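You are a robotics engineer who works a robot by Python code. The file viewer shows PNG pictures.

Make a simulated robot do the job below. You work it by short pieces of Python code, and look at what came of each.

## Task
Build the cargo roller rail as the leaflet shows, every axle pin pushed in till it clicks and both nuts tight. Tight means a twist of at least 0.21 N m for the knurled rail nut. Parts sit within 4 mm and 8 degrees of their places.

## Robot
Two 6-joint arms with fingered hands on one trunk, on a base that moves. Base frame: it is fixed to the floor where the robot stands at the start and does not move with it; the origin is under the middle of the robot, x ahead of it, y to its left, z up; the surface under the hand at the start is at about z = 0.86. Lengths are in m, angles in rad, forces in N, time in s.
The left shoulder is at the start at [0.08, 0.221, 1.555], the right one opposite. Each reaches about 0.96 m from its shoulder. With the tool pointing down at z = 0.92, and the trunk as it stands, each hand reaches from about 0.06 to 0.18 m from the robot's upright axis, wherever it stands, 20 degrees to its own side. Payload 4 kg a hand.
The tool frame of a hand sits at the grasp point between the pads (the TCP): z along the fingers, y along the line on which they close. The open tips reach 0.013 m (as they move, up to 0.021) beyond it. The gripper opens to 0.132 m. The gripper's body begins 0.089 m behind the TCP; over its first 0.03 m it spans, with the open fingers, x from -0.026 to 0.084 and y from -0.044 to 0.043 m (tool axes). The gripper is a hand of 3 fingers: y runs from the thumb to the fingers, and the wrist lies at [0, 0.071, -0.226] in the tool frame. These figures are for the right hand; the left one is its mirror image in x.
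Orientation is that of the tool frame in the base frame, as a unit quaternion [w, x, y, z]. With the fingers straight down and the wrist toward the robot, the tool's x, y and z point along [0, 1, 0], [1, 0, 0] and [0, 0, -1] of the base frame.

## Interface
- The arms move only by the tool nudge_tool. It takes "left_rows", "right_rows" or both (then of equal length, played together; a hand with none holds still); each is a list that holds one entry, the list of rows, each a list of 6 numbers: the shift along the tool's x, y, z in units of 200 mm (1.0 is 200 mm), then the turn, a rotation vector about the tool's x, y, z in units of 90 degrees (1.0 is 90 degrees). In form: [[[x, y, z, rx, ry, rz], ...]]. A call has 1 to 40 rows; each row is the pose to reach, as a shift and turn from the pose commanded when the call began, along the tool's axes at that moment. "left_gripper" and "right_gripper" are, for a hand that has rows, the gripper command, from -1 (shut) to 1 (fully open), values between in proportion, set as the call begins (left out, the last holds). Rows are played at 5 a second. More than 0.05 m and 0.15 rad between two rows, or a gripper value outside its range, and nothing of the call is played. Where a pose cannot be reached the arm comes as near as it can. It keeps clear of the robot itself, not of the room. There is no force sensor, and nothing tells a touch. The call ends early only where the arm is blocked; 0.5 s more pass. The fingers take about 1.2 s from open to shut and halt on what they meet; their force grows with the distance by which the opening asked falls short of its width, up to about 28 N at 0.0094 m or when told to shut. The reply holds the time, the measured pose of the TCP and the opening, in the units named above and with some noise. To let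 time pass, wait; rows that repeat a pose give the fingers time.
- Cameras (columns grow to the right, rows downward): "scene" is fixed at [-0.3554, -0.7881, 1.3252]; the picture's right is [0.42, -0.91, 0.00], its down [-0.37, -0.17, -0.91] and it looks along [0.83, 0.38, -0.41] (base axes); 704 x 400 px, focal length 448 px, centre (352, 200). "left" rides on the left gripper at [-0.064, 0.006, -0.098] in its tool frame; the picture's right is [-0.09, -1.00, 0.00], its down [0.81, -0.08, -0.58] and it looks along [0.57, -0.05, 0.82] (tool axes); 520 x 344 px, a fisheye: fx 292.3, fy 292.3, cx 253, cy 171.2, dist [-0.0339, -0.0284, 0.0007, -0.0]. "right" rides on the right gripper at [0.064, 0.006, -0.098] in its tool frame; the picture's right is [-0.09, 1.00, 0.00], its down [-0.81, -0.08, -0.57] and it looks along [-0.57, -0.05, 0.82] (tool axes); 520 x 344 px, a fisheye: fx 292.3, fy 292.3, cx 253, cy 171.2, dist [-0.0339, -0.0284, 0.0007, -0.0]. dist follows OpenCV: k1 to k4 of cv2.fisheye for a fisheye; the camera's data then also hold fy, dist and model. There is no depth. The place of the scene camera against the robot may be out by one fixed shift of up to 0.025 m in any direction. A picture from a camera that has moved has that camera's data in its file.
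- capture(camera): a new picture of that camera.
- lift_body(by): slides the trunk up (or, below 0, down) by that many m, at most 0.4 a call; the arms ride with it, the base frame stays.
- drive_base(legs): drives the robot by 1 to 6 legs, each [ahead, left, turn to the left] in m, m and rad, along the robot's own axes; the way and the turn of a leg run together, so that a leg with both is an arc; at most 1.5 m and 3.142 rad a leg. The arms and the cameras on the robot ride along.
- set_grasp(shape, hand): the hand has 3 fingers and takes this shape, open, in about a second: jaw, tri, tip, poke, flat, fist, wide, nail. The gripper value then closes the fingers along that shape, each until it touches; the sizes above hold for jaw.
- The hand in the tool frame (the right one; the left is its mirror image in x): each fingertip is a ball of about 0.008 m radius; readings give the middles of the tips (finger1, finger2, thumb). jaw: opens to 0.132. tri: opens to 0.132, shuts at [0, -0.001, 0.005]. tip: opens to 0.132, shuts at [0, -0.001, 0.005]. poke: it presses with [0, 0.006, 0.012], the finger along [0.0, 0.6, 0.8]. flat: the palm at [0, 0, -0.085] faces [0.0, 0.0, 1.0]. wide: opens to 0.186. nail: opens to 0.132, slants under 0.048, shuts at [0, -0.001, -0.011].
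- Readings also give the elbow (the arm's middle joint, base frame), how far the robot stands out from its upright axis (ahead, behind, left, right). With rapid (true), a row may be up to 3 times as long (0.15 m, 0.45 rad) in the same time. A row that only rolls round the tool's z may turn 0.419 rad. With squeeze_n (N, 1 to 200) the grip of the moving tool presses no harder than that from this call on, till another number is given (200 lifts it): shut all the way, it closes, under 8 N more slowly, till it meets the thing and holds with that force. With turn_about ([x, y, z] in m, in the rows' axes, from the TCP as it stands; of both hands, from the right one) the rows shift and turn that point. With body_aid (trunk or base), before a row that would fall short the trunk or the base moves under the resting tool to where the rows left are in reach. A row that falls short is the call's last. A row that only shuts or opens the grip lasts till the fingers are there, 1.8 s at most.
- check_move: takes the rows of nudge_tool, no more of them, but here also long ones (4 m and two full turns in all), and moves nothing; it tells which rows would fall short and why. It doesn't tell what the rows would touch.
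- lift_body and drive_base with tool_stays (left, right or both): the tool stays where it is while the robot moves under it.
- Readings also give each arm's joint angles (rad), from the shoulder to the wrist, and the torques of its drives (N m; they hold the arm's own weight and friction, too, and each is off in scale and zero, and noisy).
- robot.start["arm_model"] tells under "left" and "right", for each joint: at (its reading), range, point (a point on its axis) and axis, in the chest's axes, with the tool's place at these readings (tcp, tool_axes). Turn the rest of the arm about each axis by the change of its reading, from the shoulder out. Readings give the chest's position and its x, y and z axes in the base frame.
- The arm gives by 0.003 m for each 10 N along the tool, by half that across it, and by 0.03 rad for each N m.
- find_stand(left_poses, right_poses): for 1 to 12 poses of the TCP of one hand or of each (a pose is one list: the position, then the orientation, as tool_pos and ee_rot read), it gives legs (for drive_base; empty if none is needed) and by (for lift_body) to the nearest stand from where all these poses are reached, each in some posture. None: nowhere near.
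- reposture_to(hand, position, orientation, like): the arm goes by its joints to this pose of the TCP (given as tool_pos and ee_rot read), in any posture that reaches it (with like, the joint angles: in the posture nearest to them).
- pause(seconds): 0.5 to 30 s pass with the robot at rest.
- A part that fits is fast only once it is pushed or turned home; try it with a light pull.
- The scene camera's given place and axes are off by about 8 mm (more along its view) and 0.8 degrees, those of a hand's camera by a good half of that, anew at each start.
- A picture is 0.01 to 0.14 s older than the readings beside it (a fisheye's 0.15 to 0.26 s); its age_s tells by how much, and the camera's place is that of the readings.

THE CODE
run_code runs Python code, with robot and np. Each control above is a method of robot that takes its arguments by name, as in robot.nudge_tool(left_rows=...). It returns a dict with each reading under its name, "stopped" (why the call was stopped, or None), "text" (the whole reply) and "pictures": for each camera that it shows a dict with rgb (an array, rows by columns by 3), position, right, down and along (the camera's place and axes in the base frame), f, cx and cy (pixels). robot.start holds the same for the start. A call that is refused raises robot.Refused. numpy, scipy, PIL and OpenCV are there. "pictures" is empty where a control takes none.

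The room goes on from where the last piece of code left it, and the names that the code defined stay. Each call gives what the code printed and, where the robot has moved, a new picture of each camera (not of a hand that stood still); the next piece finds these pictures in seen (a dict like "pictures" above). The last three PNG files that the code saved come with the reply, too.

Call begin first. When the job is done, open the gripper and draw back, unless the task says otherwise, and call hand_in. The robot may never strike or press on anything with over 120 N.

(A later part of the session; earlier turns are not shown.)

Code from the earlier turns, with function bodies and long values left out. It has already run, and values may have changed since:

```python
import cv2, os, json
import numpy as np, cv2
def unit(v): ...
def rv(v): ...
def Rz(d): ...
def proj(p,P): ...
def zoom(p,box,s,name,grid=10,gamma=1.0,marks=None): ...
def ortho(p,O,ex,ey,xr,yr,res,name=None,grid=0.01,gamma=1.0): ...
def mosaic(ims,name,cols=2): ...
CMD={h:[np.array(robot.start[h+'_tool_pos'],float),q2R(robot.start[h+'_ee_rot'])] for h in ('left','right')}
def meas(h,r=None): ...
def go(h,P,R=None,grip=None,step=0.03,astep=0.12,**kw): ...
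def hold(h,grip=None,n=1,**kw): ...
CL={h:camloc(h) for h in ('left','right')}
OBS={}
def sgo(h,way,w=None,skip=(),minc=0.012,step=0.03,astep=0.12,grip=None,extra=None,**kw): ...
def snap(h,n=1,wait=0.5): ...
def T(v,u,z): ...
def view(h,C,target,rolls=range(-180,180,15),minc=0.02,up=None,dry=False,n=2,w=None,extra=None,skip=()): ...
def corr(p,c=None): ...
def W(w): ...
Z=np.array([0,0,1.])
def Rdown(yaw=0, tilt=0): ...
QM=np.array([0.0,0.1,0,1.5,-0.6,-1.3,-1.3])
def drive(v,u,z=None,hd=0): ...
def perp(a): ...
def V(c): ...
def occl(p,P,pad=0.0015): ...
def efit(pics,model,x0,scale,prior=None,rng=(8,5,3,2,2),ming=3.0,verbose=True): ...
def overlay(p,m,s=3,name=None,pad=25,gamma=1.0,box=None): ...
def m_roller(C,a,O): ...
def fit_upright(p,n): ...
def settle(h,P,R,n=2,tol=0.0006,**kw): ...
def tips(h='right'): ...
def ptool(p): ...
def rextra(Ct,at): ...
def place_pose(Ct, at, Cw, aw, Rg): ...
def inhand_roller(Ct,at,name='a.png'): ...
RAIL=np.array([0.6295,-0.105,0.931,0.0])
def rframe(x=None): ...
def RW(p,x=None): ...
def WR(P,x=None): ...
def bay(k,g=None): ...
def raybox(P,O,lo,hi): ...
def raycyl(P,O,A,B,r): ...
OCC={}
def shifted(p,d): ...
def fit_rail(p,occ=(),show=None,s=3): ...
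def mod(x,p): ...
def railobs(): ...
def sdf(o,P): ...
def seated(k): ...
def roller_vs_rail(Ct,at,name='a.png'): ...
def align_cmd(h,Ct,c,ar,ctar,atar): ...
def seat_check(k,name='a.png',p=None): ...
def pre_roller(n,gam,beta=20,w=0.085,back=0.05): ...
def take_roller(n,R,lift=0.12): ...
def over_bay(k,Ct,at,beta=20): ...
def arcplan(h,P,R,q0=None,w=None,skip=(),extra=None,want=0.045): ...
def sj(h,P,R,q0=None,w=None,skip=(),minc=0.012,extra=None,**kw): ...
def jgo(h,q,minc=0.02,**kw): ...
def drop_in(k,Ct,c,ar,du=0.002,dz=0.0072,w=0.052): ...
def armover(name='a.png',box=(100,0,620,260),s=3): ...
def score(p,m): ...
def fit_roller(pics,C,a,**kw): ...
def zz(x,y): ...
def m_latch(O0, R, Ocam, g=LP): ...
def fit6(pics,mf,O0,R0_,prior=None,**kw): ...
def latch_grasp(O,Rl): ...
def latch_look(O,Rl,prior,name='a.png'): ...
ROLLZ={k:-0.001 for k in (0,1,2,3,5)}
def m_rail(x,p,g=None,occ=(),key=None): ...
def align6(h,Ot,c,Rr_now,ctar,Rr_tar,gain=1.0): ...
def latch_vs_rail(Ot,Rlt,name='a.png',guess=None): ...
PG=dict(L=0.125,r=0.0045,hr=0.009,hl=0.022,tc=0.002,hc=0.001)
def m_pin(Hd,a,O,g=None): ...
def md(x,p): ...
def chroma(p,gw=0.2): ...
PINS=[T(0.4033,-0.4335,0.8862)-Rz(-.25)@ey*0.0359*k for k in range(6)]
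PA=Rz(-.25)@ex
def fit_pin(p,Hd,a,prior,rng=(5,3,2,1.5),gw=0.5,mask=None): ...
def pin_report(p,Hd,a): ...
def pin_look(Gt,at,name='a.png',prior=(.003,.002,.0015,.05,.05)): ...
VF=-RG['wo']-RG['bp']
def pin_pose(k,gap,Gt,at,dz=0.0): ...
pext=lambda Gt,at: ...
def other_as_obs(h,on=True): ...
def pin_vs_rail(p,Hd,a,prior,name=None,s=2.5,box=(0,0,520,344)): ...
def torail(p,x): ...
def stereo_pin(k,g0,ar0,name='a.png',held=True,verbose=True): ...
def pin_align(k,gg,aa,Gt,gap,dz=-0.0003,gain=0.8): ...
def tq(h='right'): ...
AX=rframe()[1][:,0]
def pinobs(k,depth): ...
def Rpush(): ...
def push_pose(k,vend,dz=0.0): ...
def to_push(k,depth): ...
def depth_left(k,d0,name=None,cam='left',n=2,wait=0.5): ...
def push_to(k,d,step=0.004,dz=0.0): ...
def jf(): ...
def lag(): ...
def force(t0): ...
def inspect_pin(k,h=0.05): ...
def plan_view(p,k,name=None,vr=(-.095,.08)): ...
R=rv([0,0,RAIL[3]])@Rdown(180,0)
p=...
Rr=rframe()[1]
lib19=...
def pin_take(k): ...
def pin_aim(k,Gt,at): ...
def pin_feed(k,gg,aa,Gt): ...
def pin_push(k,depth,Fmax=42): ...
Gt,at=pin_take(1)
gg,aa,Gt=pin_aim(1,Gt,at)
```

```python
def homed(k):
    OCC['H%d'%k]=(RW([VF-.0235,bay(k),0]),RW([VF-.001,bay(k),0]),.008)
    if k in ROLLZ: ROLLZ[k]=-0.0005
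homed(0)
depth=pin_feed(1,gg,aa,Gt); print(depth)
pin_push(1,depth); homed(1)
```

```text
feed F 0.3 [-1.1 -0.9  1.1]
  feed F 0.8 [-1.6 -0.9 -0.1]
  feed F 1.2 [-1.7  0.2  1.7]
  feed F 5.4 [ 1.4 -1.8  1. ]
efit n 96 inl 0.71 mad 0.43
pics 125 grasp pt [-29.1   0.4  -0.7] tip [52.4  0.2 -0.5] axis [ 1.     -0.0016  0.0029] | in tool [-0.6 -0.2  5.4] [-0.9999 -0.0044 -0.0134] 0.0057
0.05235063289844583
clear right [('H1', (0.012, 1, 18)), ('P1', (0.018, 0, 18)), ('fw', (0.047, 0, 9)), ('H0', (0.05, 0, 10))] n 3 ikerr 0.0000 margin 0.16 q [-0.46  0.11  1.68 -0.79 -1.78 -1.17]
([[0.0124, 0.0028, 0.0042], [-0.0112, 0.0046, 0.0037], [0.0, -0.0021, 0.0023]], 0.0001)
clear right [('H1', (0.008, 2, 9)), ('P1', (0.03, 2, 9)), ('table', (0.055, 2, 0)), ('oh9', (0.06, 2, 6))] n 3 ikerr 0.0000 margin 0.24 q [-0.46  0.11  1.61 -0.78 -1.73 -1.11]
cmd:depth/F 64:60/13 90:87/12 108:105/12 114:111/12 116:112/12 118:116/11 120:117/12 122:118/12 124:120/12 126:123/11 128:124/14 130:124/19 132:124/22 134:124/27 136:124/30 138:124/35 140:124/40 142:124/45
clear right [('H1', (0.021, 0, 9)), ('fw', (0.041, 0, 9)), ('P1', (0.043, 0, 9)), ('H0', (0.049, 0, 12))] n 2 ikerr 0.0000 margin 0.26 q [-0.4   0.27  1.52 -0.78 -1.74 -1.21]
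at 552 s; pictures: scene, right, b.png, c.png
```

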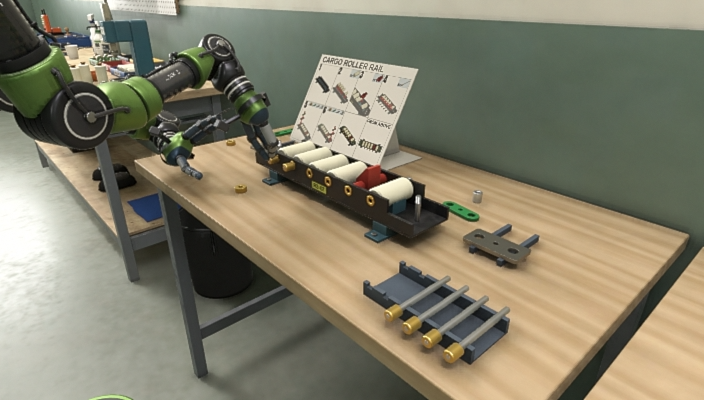

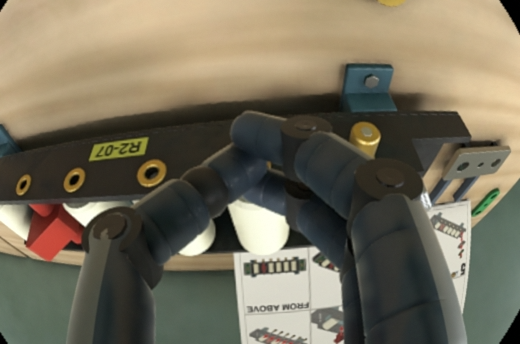

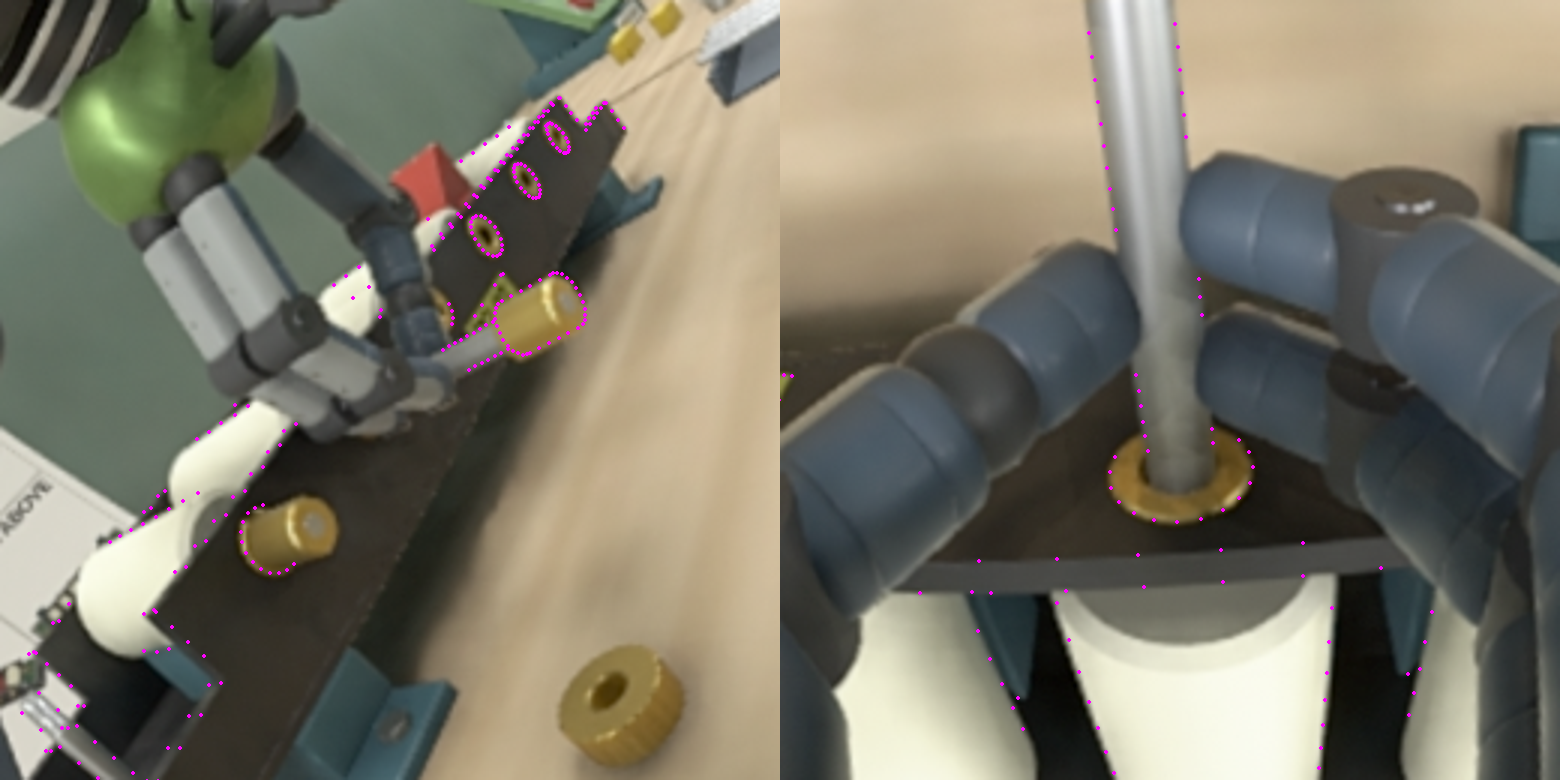

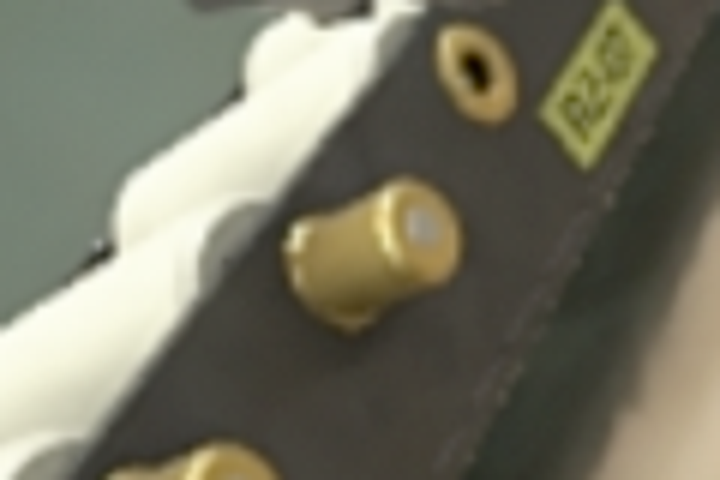

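```python
def do_pin_a(k):
    sgo('right',[(CMD['right'][0]-AX*.03+Z*.02,None)],quiet=True,minc=0.005)
    drive(-0.085,0.173-0.068*k,1.5)
    Gt,at=pin_take(k)
    return pin_aim(k,Gt,at)
gg,aa,Gt=do_pin_a(2)
depth=pin_feed(2,gg,aa,Gt); print(depth)
pin_push(2,depth,35); homed(2)
```

```text
clear right [('H1', (0.053, 0, 9)), ('fw', (0.066, 0, 9)), ('P1', (0.072, 0, 9)), ('R1', (0.073, 0, 9))] n 2 ikerr 0.0000 margin 0.19 q [-0.43  0.21  1.67 -0.8  -1.82 -1.25]
base [-0.085  0.038 -0.264  1.5  ] R [ 0.4808 -0.0701  0.9962] L [0.4216 0.0557 0.9806]
clear right [('pin3', (0.058, 12, 18)), ('pin4', (0.058, 12, 18)), ('rackF', (0.06, 12, 0)), ('fw', (0.062, 7, 9))] n 13 ikerr 0.0000 margin 0.21 q [ 0.5   0.38  1.36 -0.61 -1.4  -2.07]
clear right [('rackF', (0.012, 1, 0)), ('pin2', (0.012, 1, 18)), ('pin3', (0.014, 1, 18)), ('head2', (0.025, 1, 0))] n 2 ikerr 0.0000 margin 0.67 q [ 0.5   0.38  1.21 -0.63 -1.28 -1.98]
efit n 108 inl 0.63 mad 0.58
pic 128 grasp pt in tool mm [ 0.3  0.8 25.9] axis [-1.     -0.0052  0.0004] tip [-81.1   0.3  25.9] ([[0.0128, 0.0156, 0.005], [-0.0119, 0.0156, 0.0063], [0.0006, -0.0177, 0.0044]], 0.0159)
clear right [('pin3', (0.001, 3, 20)), ('pin2', (0.002, 3, 18)), ('rackF', (0.003, 3, 0)), ('rack0', (0.008, 3, 18))] n 4 ikerr 0.0000 margin 0.74 q [ 0.49  0.39  1.14 -0.64 -1.23 -1.94]
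([[0.0113, 0.0097, 0.0049], [-0.0124, 0.0096, 0.0048], [0.0005, -0.0116, 0.0029]], 0.0057)
efit n 91 inl 0.76 mad 0.39
pic 129 grasp pt in tool mm [ 0.1 -0.   4. ] axis [-1.     -0.001   0.0004] tip [-81.4  -0.1   4. ] ([[0.0113, 0.0097, 0.0049], [-0.0124, 0.0096, 0.0048], [0.0005, -0.0116, 0.0029]], 0.0057)
clear right [('rackF', (0.043, 0, 0)), ('rackB', (0.045, 0, 39)), ('pin3', (0.046, 0, 18)), ('head3', (0.046, 0, 35))] n 1 ikerr 0.0000 margin 0.64 q [ 0.49  0.37  1.32 -0.62 -1.36 -2.04]
clear right [('fw', (0.019, 15, 40)), ('fwl', (0.022, 15, 40)), ('R2', (0.03, 15, 40)), ('floor', (0.039, 15, 40))] n 16 ikerr 0.0000 margin 0.08 q [-0.38  0.37  1.31 -0.68 -1.89 -1.34]
efit n 160 inl 0.72 mad 0.41
pics 130 grasp pt [-98.5  -0.5   0.8] tip [-17.   -0.5   2.3] axis [ 0.9998 -0.0003  0.0187] | in tool [-0.2  0.5  3.9] [-0.9999 -0.0042 -0.0106] 0.0055
efit n 161 inl 0.80 mad 0.36
pics 132 grasp pt [-89.9  -0.6   0.6] tip [-8.4 -0.5  1.2] axis [1.     0.0017 0.0077] | in tool [-0.   0.9  3.4] [-0.9999  0.0002 -0.0157] 0.0055
  feed F 1.1 [-0.3  0.3  0.8]
  feed F 1.2 [-0.3  1.   0.3]
  feed F 1.3 [-0.4  1.1 -0.4]
  feed F 6.7 [ 1.9 -0.8 -0.9]
efit n 99 inl 0.74 mad 0.44
pics 134 grasp pt [-29.1  -0.   -0.6] tip [52.4 -0.3 -1.2] axis [ 1.     -0.0035 -0.0072] | in tool [1.1 1.2 4.2] [-0.9999 -0.0055 -0.0159] 0.0059
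0.05238369161107529
clear right [('H2', (0.011, 1, 0)), ('P2', (0.016, 0, 18)), ('fw', (0.038, 0, 9)), ('H1', (0.044, 0, 12))] n 4 ikerr 0.0000 margin 0.16 q [-0.46  0.12  1.68 -0.79 -1.78 -1.16]
([[0.012, 0.0036, 0.0039], [-0.0124, 0.0029, 0.0039], [0.0002, -0.0019, 0.002]], 0.0001)
clear right [('H2', (0.008, 2, 9)), ('P2', (0.03, 2, 9)), ('table', (0.055, 2, 0)), ('oh9', (0.06, 2, 6))] n 3 ikerr 0.0000 margin 0.24 q [-0.46  0.12  1.6  -0.78 -1.73 -1.11]
cmd:depth/F 64:60/11 90:86/13 108:104/12 114:109/13 116:111/12 118:114/12 120:116/11 122:119/12 124:120/12 126:122/12 128:123/12 130:123/17 132:123/21 134:123/26 136:123/29 138:125/34 140:125/38
clear right [('H2', (0.021, 0, 9)), ('fw', (0.041, 0, 9)), ('P2', (0.043, 0, 9)), ('H1', (0.049, 0, 12))] n 2 ikerr 0.0000 margin 0.27 q [-0.4   0.28  1.52 -0.78 -1.74 -1.2 ]
at 603 s; pictures: scene, right, left, a.png, b.png, c.png
```

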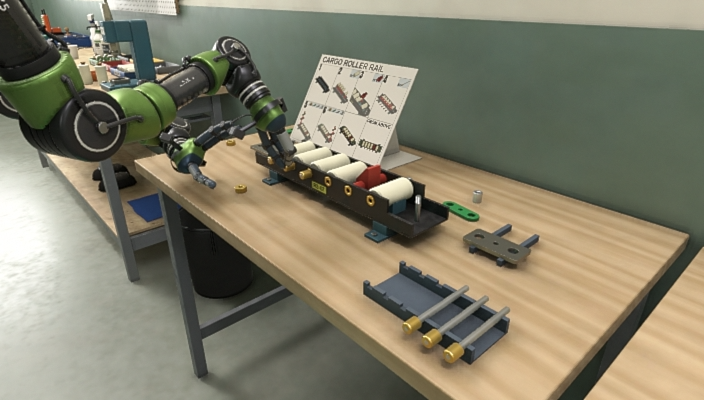

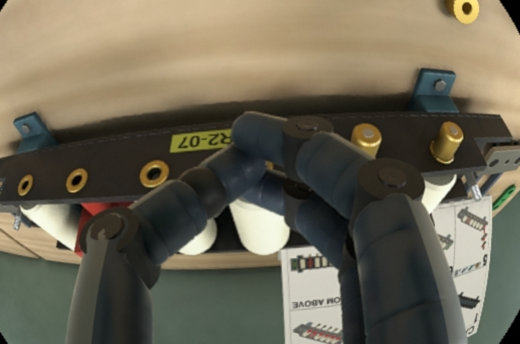

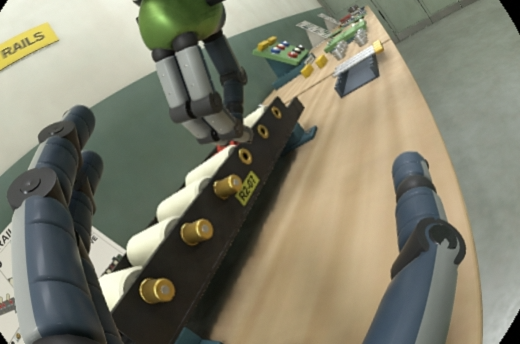

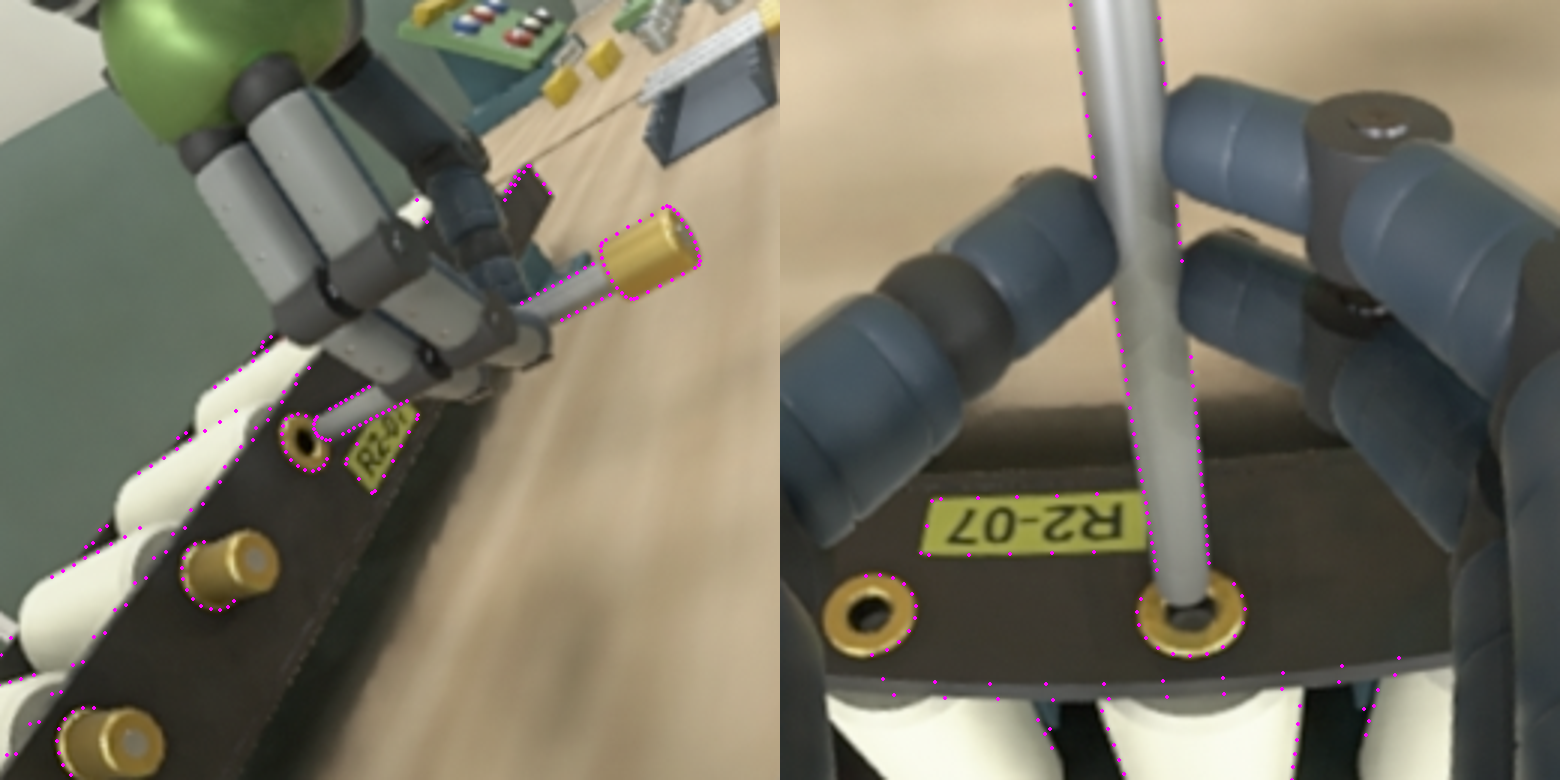

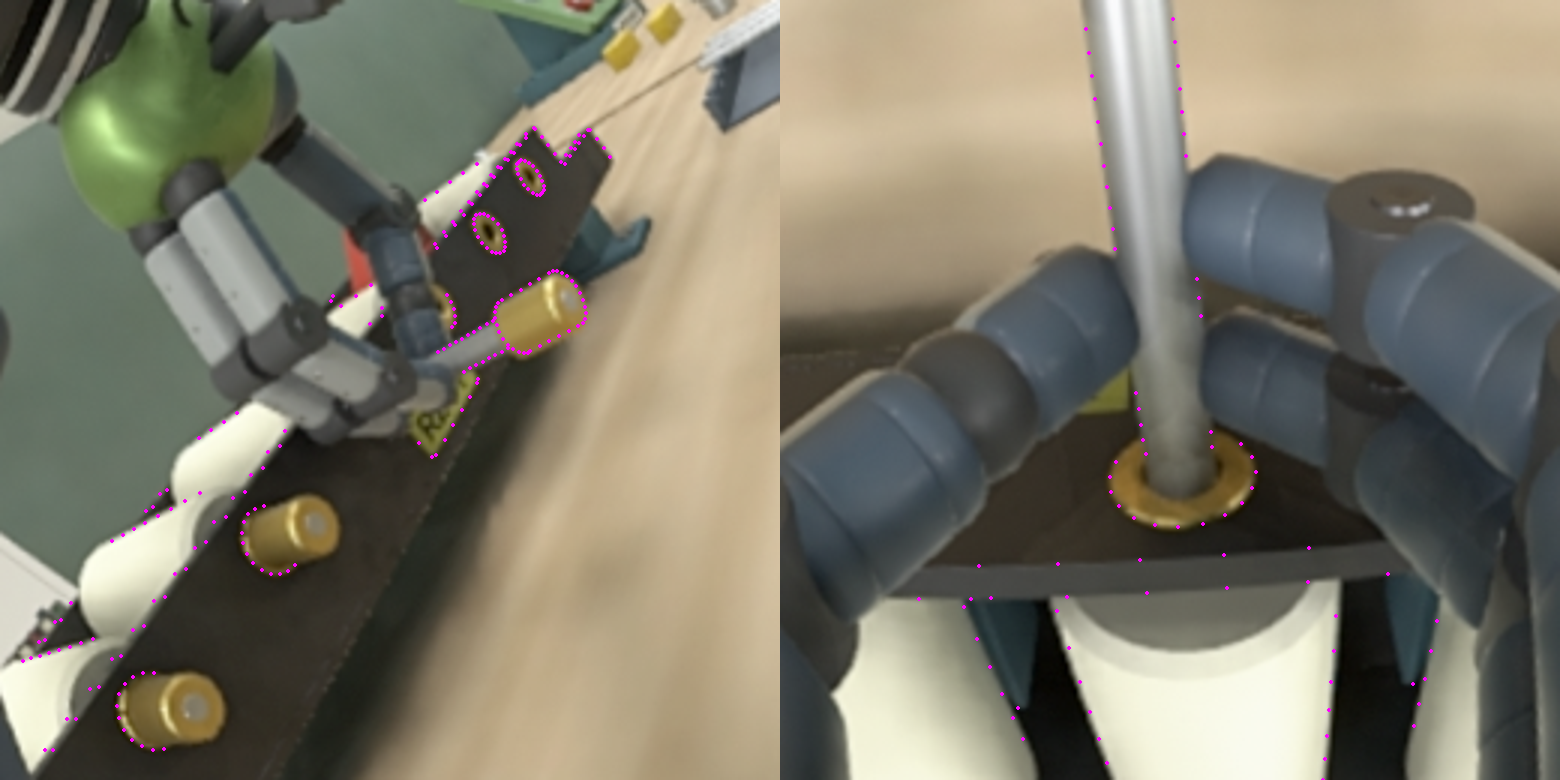

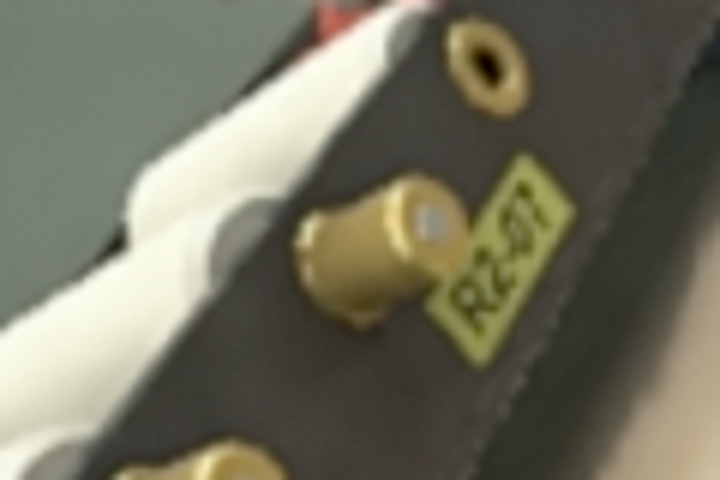

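```python
gg,aa,Gt=do_pin_a(3)
depth=pin_feed(3,gg,aa,Gt); print(depth)
pin_push(3,depth,35); homed(3)
os.remove('a.png'); os.remove('b.png')
```

```text
clear right [('H2', (0.053, 0, 9)), ('fw', (0.066, 0, 9)), ('P2', (0.072, 0, 9)), ('R2', (0.073, 0, 9))] n 2 ikerr 0.0000 margin 0.19 q [-0.43  0.21  1.67 -0.8  -1.82 -1.25]
base [-0.085 -0.035 -0.551  1.499] R [ 0.4796 -0.1408  0.996 ] L [ 0.4207 -0.0153  0.9794]
clear right [('fw', (0.05, 5, 9)), ('pin4', (0.058, 11, 18)), ('pin5', (0.058, 11, 18)), ('R5', (0.059, 5, 9))] n 12 ikerr 0.0000 margin 0.22 q [ 0.44  0.34  1.42 -0.63 -1.45 -2.03]
clear right [('rackF', (0.012, 1, 0)), ('pin3', (0.012, 1, 18)), ('pin4', (0.014, 1, 18)), ('head3', (0.025, 1, 0))] n 2 ikerr 0.0000 margin 0.62 q [ 0.44  0.34  1.28 -0.64 -1.33 -1.95]
efit n 107 inl 0.70 mad 0.58
pic 137 grasp pt in tool mm [ 1.2 -1.1 24.5] axis [-0.9999  0.0015  0.0137] tip [-80.2  -0.9  25.6] ([[0.0123, 0.0162, 0.0062], [-0.0126, 0.016, 0.0045], [0.0005, -0.0167, 0.004]], 0.0162)
clear right [('pin4', (0.001, 3, 20)), ('rackF', (0.002, 3, 0)), ('pin3', (0.003, 3, 0)), ('rack0', (0.009, 3, 18))] n 4 ikerr 0.0000 margin 0.68 q [ 0.44  0.34  1.22 -0.65 -1.28 -1.91]
([[0.0129, 0.0091, 0.0047], [-0.0125, 0.0097, 0.0051], [0.0002, -0.0116, 0.003]], 0.0067)
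efit n 90 inl 0.80 mad 0.43
pic 138 grasp pt in tool mm [-1.1 -0.   6.3] axis [-0.9999  0.005  -0.0103] tip [-82.6   0.4   5.4] ([[0.0129, 0.0091, 0.0047], [-0.0125, 0.0097, 0.0051], [0.0002, -0.0116, 0.003]], 0.0067)
clear right [('rackF', (0.045, 0, 0)), ('rackB', (0.046, 0, 39)), ('pin4', (0.046, 0, 18)), ('head4', (0.046, 0, 35))] n 1 ikerr 0.0000 margin 0.59 q [ 0.44  0.33  1.39 -0.63 -1.42 -2.01]
clear right [('fw', (0.019, 14, 40)), ('fwl', (0.022, 14, 40)), ('R3', (0.03, 14, 40)), ('floor', (0.039, 14, 40))] n 15 ikerr 0.0000 margin 0.08 q [-0.38  0.37  1.31 -0.68 -1.9  -1.34]
efit n 158 inl 0.76 mad 0.35
pics 139 grasp pt [-98.2   0.5   0.1] tip [-16.8   0.6   2.4] axis [0.9996 0.0017 0.028 ] | in tool [-1.   0.3  5.7] [-0.9997  0.0046 -0.0226] 0.0067
efit n 162 inl 0.77 mad 0.34
pics 141 grasp pt [-89.5  -0.5  -1.2] tip [-8.  -0.4 -0.8] axis [1.    0.001 0.005] | in tool [-1.5  1.   6. ] [-0.9998  0.0047 -0.0216] 0.0067
  feed F 0.6 [-1.6 -0.8 -1.8]
  feed F 1.0 [-1.7 -1.3 -0.1]
  feed F 0.9 [ 0.3 -0.4 -0.7]
  feed F 6.2 [ 0.6 -1.  -0.4]
efit n 99 inl 0.69 mad 0.51
pics 143 grasp pt [-28.7  -0.5  -0.4] tip [52.8 -0.   0.8] axis [0.9999 0.0063 0.0147] | in tool [-2.1  0.1  7.8] [-0.9992  0.0166 -0.0353] 0.0066
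0.05280584489018996
clear right [('H3', (0.012, 1, 0)), ('P3', (0.018, 0, 0)), ('fw', (0.039, 0, 9)), ('H2', (0.046, 0, 12))] n 4 ikerr 0.0000 margin 0.15 q [-0.46  0.12  1.68 -0.79 -1.78 -1.16]
([[0.0119, 0.0016, 0.0047], [-0.0118, 0.0021, 0.004], [0.0005, -0.0025, 0.0018]], 0.0)
clear right [('H3', (0.008, 2, 9)), ('P3', (0.03, 2, 9)), ('table', (0.055, 2, 0)), ('oh9', (0.058, 2, 6))] n 3 ikerr 0.0000 margin 0.24 q [-0.46  0.12  1.6  -0.78 -1.73 -1.1 ]
cmd:depth/F 65:60/12 90:86/13 108:103/13 114:109/13 116:111/12 118:113/12 120:116/13 122:118/12 124:118/13 126:120/12 128:124/13 130:124/19 132:124/19 134:124/25 136:124/30 138:124/35
clear right [('H3', (0.021, 0, 9)), ('fw', (0.041, 0, 9)), ('P3', (0.043, 0, 9)), ('H2', (0.049, 0, 12))] n 2 ikerr 0.0000 margin 0.26 q [-0.41  0.28  1.51 -0.78 -1.74 -1.2 ]
at 653 s; pictures: scene, right, left, c.png
```

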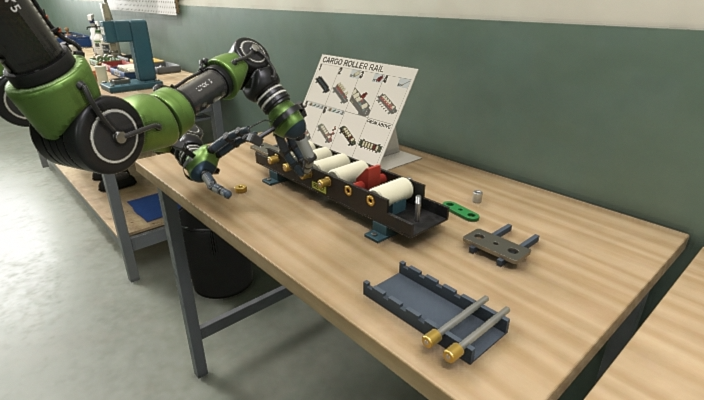

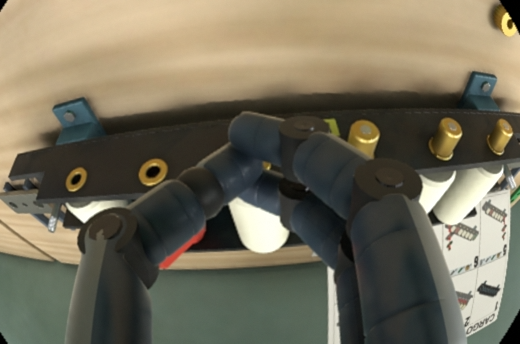

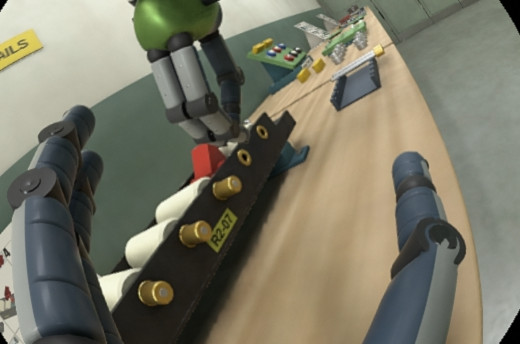

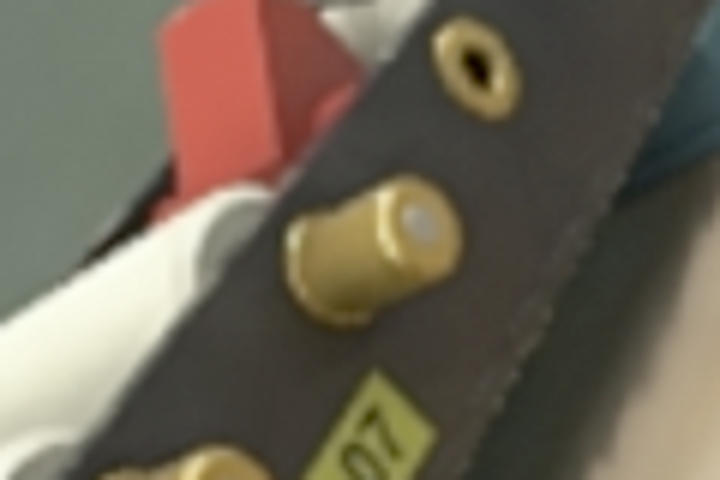

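```python
gg,aa,Gt=do_pin_a(4)
depth=pin_feed(4,gg,aa,Gt); print(depth)
os.remove('a.png')
```

```text
clear right [('H3', (0.053, 0, 9)), ('fw', (0.066, 0, 9)), ('P3', (0.072, 0, 9)), ('R3', (0.073, 0, 9))] n 2 ikerr 0.0000 margin 0.19 q [-0.43  0.21  1.67 -0.8  -1.82 -1.24]
base [-0.087 -0.099 -0.264  1.499] R [ 0.4809 -0.1999  0.9964] L [ 0.4217 -0.0788  0.9803]
clear right [('fw', (0.054, 4, 9)), ('pin5', (0.058, 10, 18)), ('rackF', (0.06, 10, 0)), ('pin4', (0.061, 9, 18))] n 11 ikerr 0.0000 margin 0.21 q [ 0.39  0.31  1.47 -0.64 -1.49 -2.  ]
clear right [('rackF', (0.012, 1, 0)), ('pin4', (0.012, 1, 18)), ('pin5', (0.014, 1, 18)), ('head4', (0.025, 1, 0))] n 2 ikerr 0.0000 margin 0.57 q [ 0.39  0.3   1.33 -0.65 -1.38 -1.91]
efit n 109 inl 0.64 mad 0.55
pic 146 grasp pt in tool mm [-2.3  0.3 24.8] axis [-1.     -0.0013 -0.0022] tip [-83.8   0.2  24.6] ([[0.0117, 0.0161, 0.0044], [-0.0118, 0.0167, 0.0052], [-0.0001, -0.0164, 0.0039]], 0.0174)
clear right [('pin4', (0.002, 3, 18)), ('pin5', (0.002, 3, 20)), ('rackF', (0.005, 2, 0)), ('rack0', (0.009, 3, 18))] n 4 ikerr 0.0000 margin 0.64 q [ 0.38  0.31  1.26 -0.66 -1.33 -1.87]
([[0.0122, 0.0098, 0.0052], [-0.0116, 0.0101, 0.0052], [-0.0006, -0.011, 0.0032]], 0.0067)
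efit n 94 inl 0.79 mad 0.38
pic 147 grasp pt in tool mm [ 1.2 -0.3  4.2] axis [-0.9999 -0.0058 -0.0123] tip [-80.2  -0.8   3.2] ([[0.0122, 0.0098, 0.0052], [-0.0116, 0.0101, 0.0052], [-0.0006, -0.011, 0.0032]], 0.0068)
clear right [('rackF', (0.045, 0, 0)), ('rackB', (0.046, 0, 39)), ('pin5', (0.046, 0, 18)), ('head5', (0.047, 0, 35))] n 1 ikerr 0.0000 margin 0.55 q [ 0.38  0.31  1.43 -0.64 -1.46 -1.97]
clear right [('fw', (0.019, 13, 40)), ('fwl', (0.022, 13, 40)), ('floor', (0.039, 13, 40)), ('R5', (0.043, 10, 40))] n 14 ikerr 0.0000 margin 0.09 q [-0.37  0.37  1.31 -0.68 -1.89 -1.36]
efit n 153 inl 0.75 mad 0.30
pics 148 grasp pt [-98.6  -0.9   1.3] tip [-17.1  -0.5   3.5] axis [0.9996 0.005  0.0272] | in tool [1.5 1.4 3.4] [-0.9997 -0.0014 -0.023 ] 0.0068
efit n 153 inl 0.76 mad 0.27
pics 150 grasp pt [-90.5   0.1  -0.2] tip [-9.  -0.   0.2] axis [ 1.     -0.0012  0.0044] | in tool [0.5 0.4 4. ] [-0.9998 -0.0021 -0.0183] 0.0068
  feed F 0.6 [0.9 0.5 0.4]
  feed F 1.4 [ 0.5  1.4 -0.4]
  feed F 1.2 [ 0.1  0.  -0.9]
  feed F 6.2 [ 2.2 -0.3 -1.1]
efit n 100 inl 0.68 mad 0.48
pics 152 grasp pt [-28.1  -0.5   0.2] tip [53.4  0.1  1.5] axis [0.9998 0.0073 0.0168] | in tool [ 1.3 -0.3  3. ] [-0.9992  0.0069 -0.0399] 0.0076
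0.053426110789709484
at 682 s; pictures: scene, right, left, b.png
```

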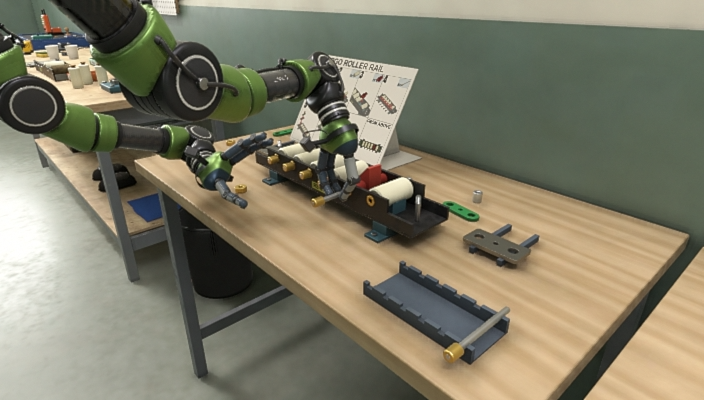

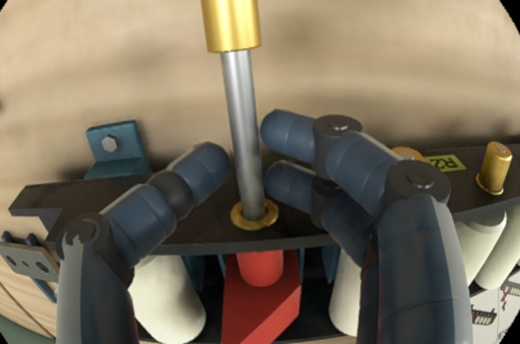

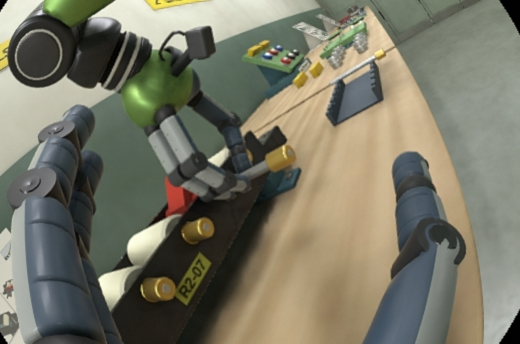

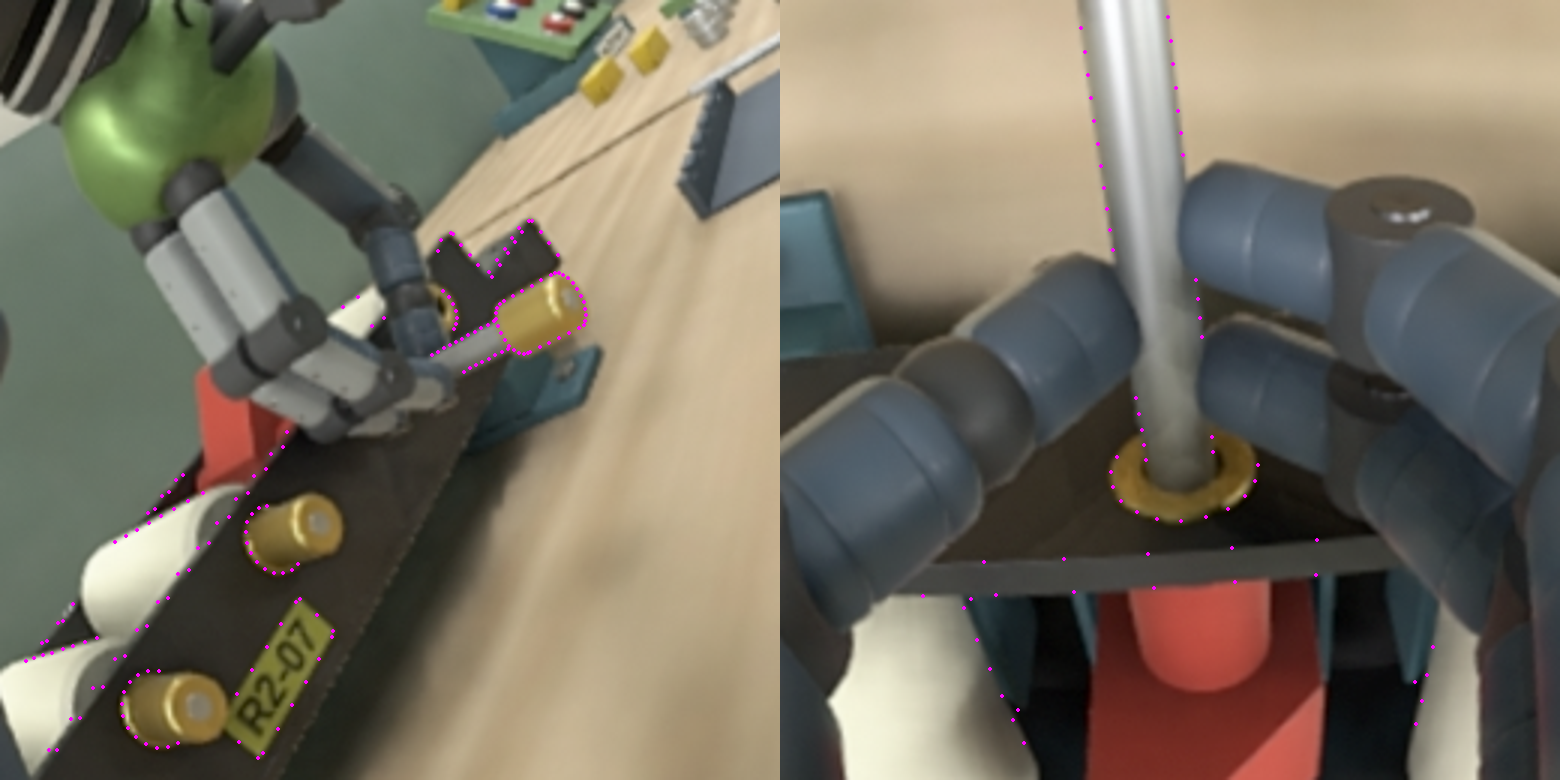

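```python
pin_push(4,depth,35); homed(4)
gg,aa,Gt=do_pin_a(5)
depth=pin_feed(5,gg,aa,Gt); print(depth)
os.remove('a.png')
```

```text
clear right [('H4', (0.011, 1, 0)), ('P4', (0.016, 0, 18)), ('fw', (0.036, 0, 9)), ('H3', (0.043, 0, 12))] n 4 ikerr 0.0000 margin 0.16 q [-0.46  0.12  1.68 -0.79 -1.78 -1.17]
([[0.0124, 0.0016, 0.0044], [-0.0126, 0.0022, 0.004], [-0.0005, -0.003, 0.0023]], 0.0)
clear right [('H4', (0.008, 2, 9)), ('P4', (0.03, 2, 9)), ('table', (0.055, 2, 0)), ('oh9', (0.06, 2, 6))] n 3 ikerr 0.0000 margin 0.25 q [-0.45  0.12  1.6  -0.77 -1.72 -1.11]
cmd:depth/F 65:59/12 90:82/14 108:102/13 114:109/12 116:111/12 118:114/12 120:115/12 122:117/12 124:118/12 126:121/12 128:123/13 130:123/15 132:123/21 134:123/25 136:123/29 138:124/32 140:124/37
clear right [('H4', (0.021, 0, 9)), ('fw', (0.041, 0, 9)), ('P4', (0.043, 0, 9)), ('H3', (0.049, 0, 12))] n 2 ikerr 0.0000 margin 0.26 q [-0.4   0.27  1.53 -0.78 -1.74 -1.21]
clear right [('H4', (0.053, 0, 9)), ('fw', (0.066, 0, 9)), ('P4', (0.072, 0, 9)), ('H3', (0.074, 0, 9))] n 2 ikerr 0.0000 margin 0.19 q [-0.43  0.2   1.68 -0.8  -1.82 -1.25]
base [-0.089 -0.161 -0.493  1.5  ] R [ 0.4819 -0.2743  0.9981] L [ 0.424  -0.147   0.9812]
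clear right [('rackF', (0.06, 9, 0)), ('fw', (0.062, 2, 9)), ('pin5', (0.062, 8, 18)), ('rackB', (0.066, 7, 9))] n 10 ikerr 0.0000 margin 0.22 q [ 0.33  0.27  1.52 -0.65 -1.53 -1.96]
clear right [('rackF', (0.012, 1, 0)), ('pin5', (0.012, 1, 18)), ('head5', (0.025, 1, 0)), ('rack0', (0.029, 1, 18))] n 2 ikerr 0.0000 margin 0.52 q [ 0.32  0.26  1.38 -0.66 -1.43 -1.87]
efit n 106 inl 0.62 mad 0.47
pic 155 grasp pt in tool mm [ 0.3  1.7 24.3] axis [-1.      0.0007  0.0002] tip [-81.2   1.7  24.4] ([[0.0119, 0.0156, 0.0047], [-0.0117, 0.0153, 0.005], [0.0005, -0.0176, 0.0041]], 0.0174)
clear right [('pin5', (0.001, 3, 18)), ('rackF', (0.002, 3, 0)), ('rack0', (0.009, 3, 18)), ('table', (0.017, 3, 18))] n 4 ikerr 0.0000 margin 0.59 q [ 0.32  0.26  1.33 -0.67 -1.38 -1.83]
([[0.0121, 0.0101, 0.0044], [-0.0122, 0.0098, 0.005], [-0.0002, -0.0109, 0.0027]], 0.0072)
efit n 91 inl 0.75 mad 0.43
pic 156 grasp pt in tool mm [-0.4 -0.6  4.8] axis [-0.9999 -0.0039 -0.0099] tip [-81.9  -0.9   4. ] ([[0.0121, 0.0101, 0.0044], [-0.0122, 0.0098, 0.005], [-0.0002, -0.0109, 0.0027]], 0.007)
clear right [('rackF', (0.045, 0, 0)), ('rackB', (0.046, 0, 39)), ('rack0', (0.064, 0, 18)), ('table', (0.071, 0, 35))] n 1 ikerr 0.0000 margin 0.50 q [ 0.32  0.26  1.49 -0.66 -1.51 -1.93]
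clear right [('fw', (0.019, 12, 40)), ('fwl', (0.022, 12, 40)), ('R5', (0.03, 12, 40)), ('floor', (0.039, 12, 40))] n 13 ikerr 0.0000 margin 0.08 q [-0.38  0.36  1.32 -0.68 -1.89 -1.35]
efit n 153 inl 0.67 mad 0.49
pics 157 grasp pt [-99.2  -0.3  -0.1] tip [-17.8  -1.1   2.9] axis [ 0.9993 -0.0109  0.0371] | in tool [0.8 0.6 5.3] [-0.9995 -0.0116 -0.0307] 0.0072
efit n 154 inl 0.72 mad 0.37
pics 159 grasp pt [-89.6  -0.3  -0.3] tip [-8.1 -0.5  0.3] axis [ 1.     -0.0019  0.0083] | in tool [ 0.  -0.6  4.5] [-0.9996 -0.0106 -0.028 ] 0.0063
  feed F 0.2 [ 1.3 -0.4 -0.8]
  feed F 0.4 [ 0.5  0.6 -1.2]
  feed F 1.2 [1.5 0.7 0.4]
  feed F 5.4 [3.3 0.3 0.3]
efit n 102 inl 0.73 mad 0.42
pics 161 grasp pt [-29.5  -0.5   0.4] tip [52.  -0.1  1.6] axis [0.9999 0.005  0.0152] | in tool [0.2 0.4 5.5] [-0.999  -0.0056 -0.0454] 0.0076
0.052009522700072565
at 731 s; pictures: scene, right, left, c.png, b.png
```

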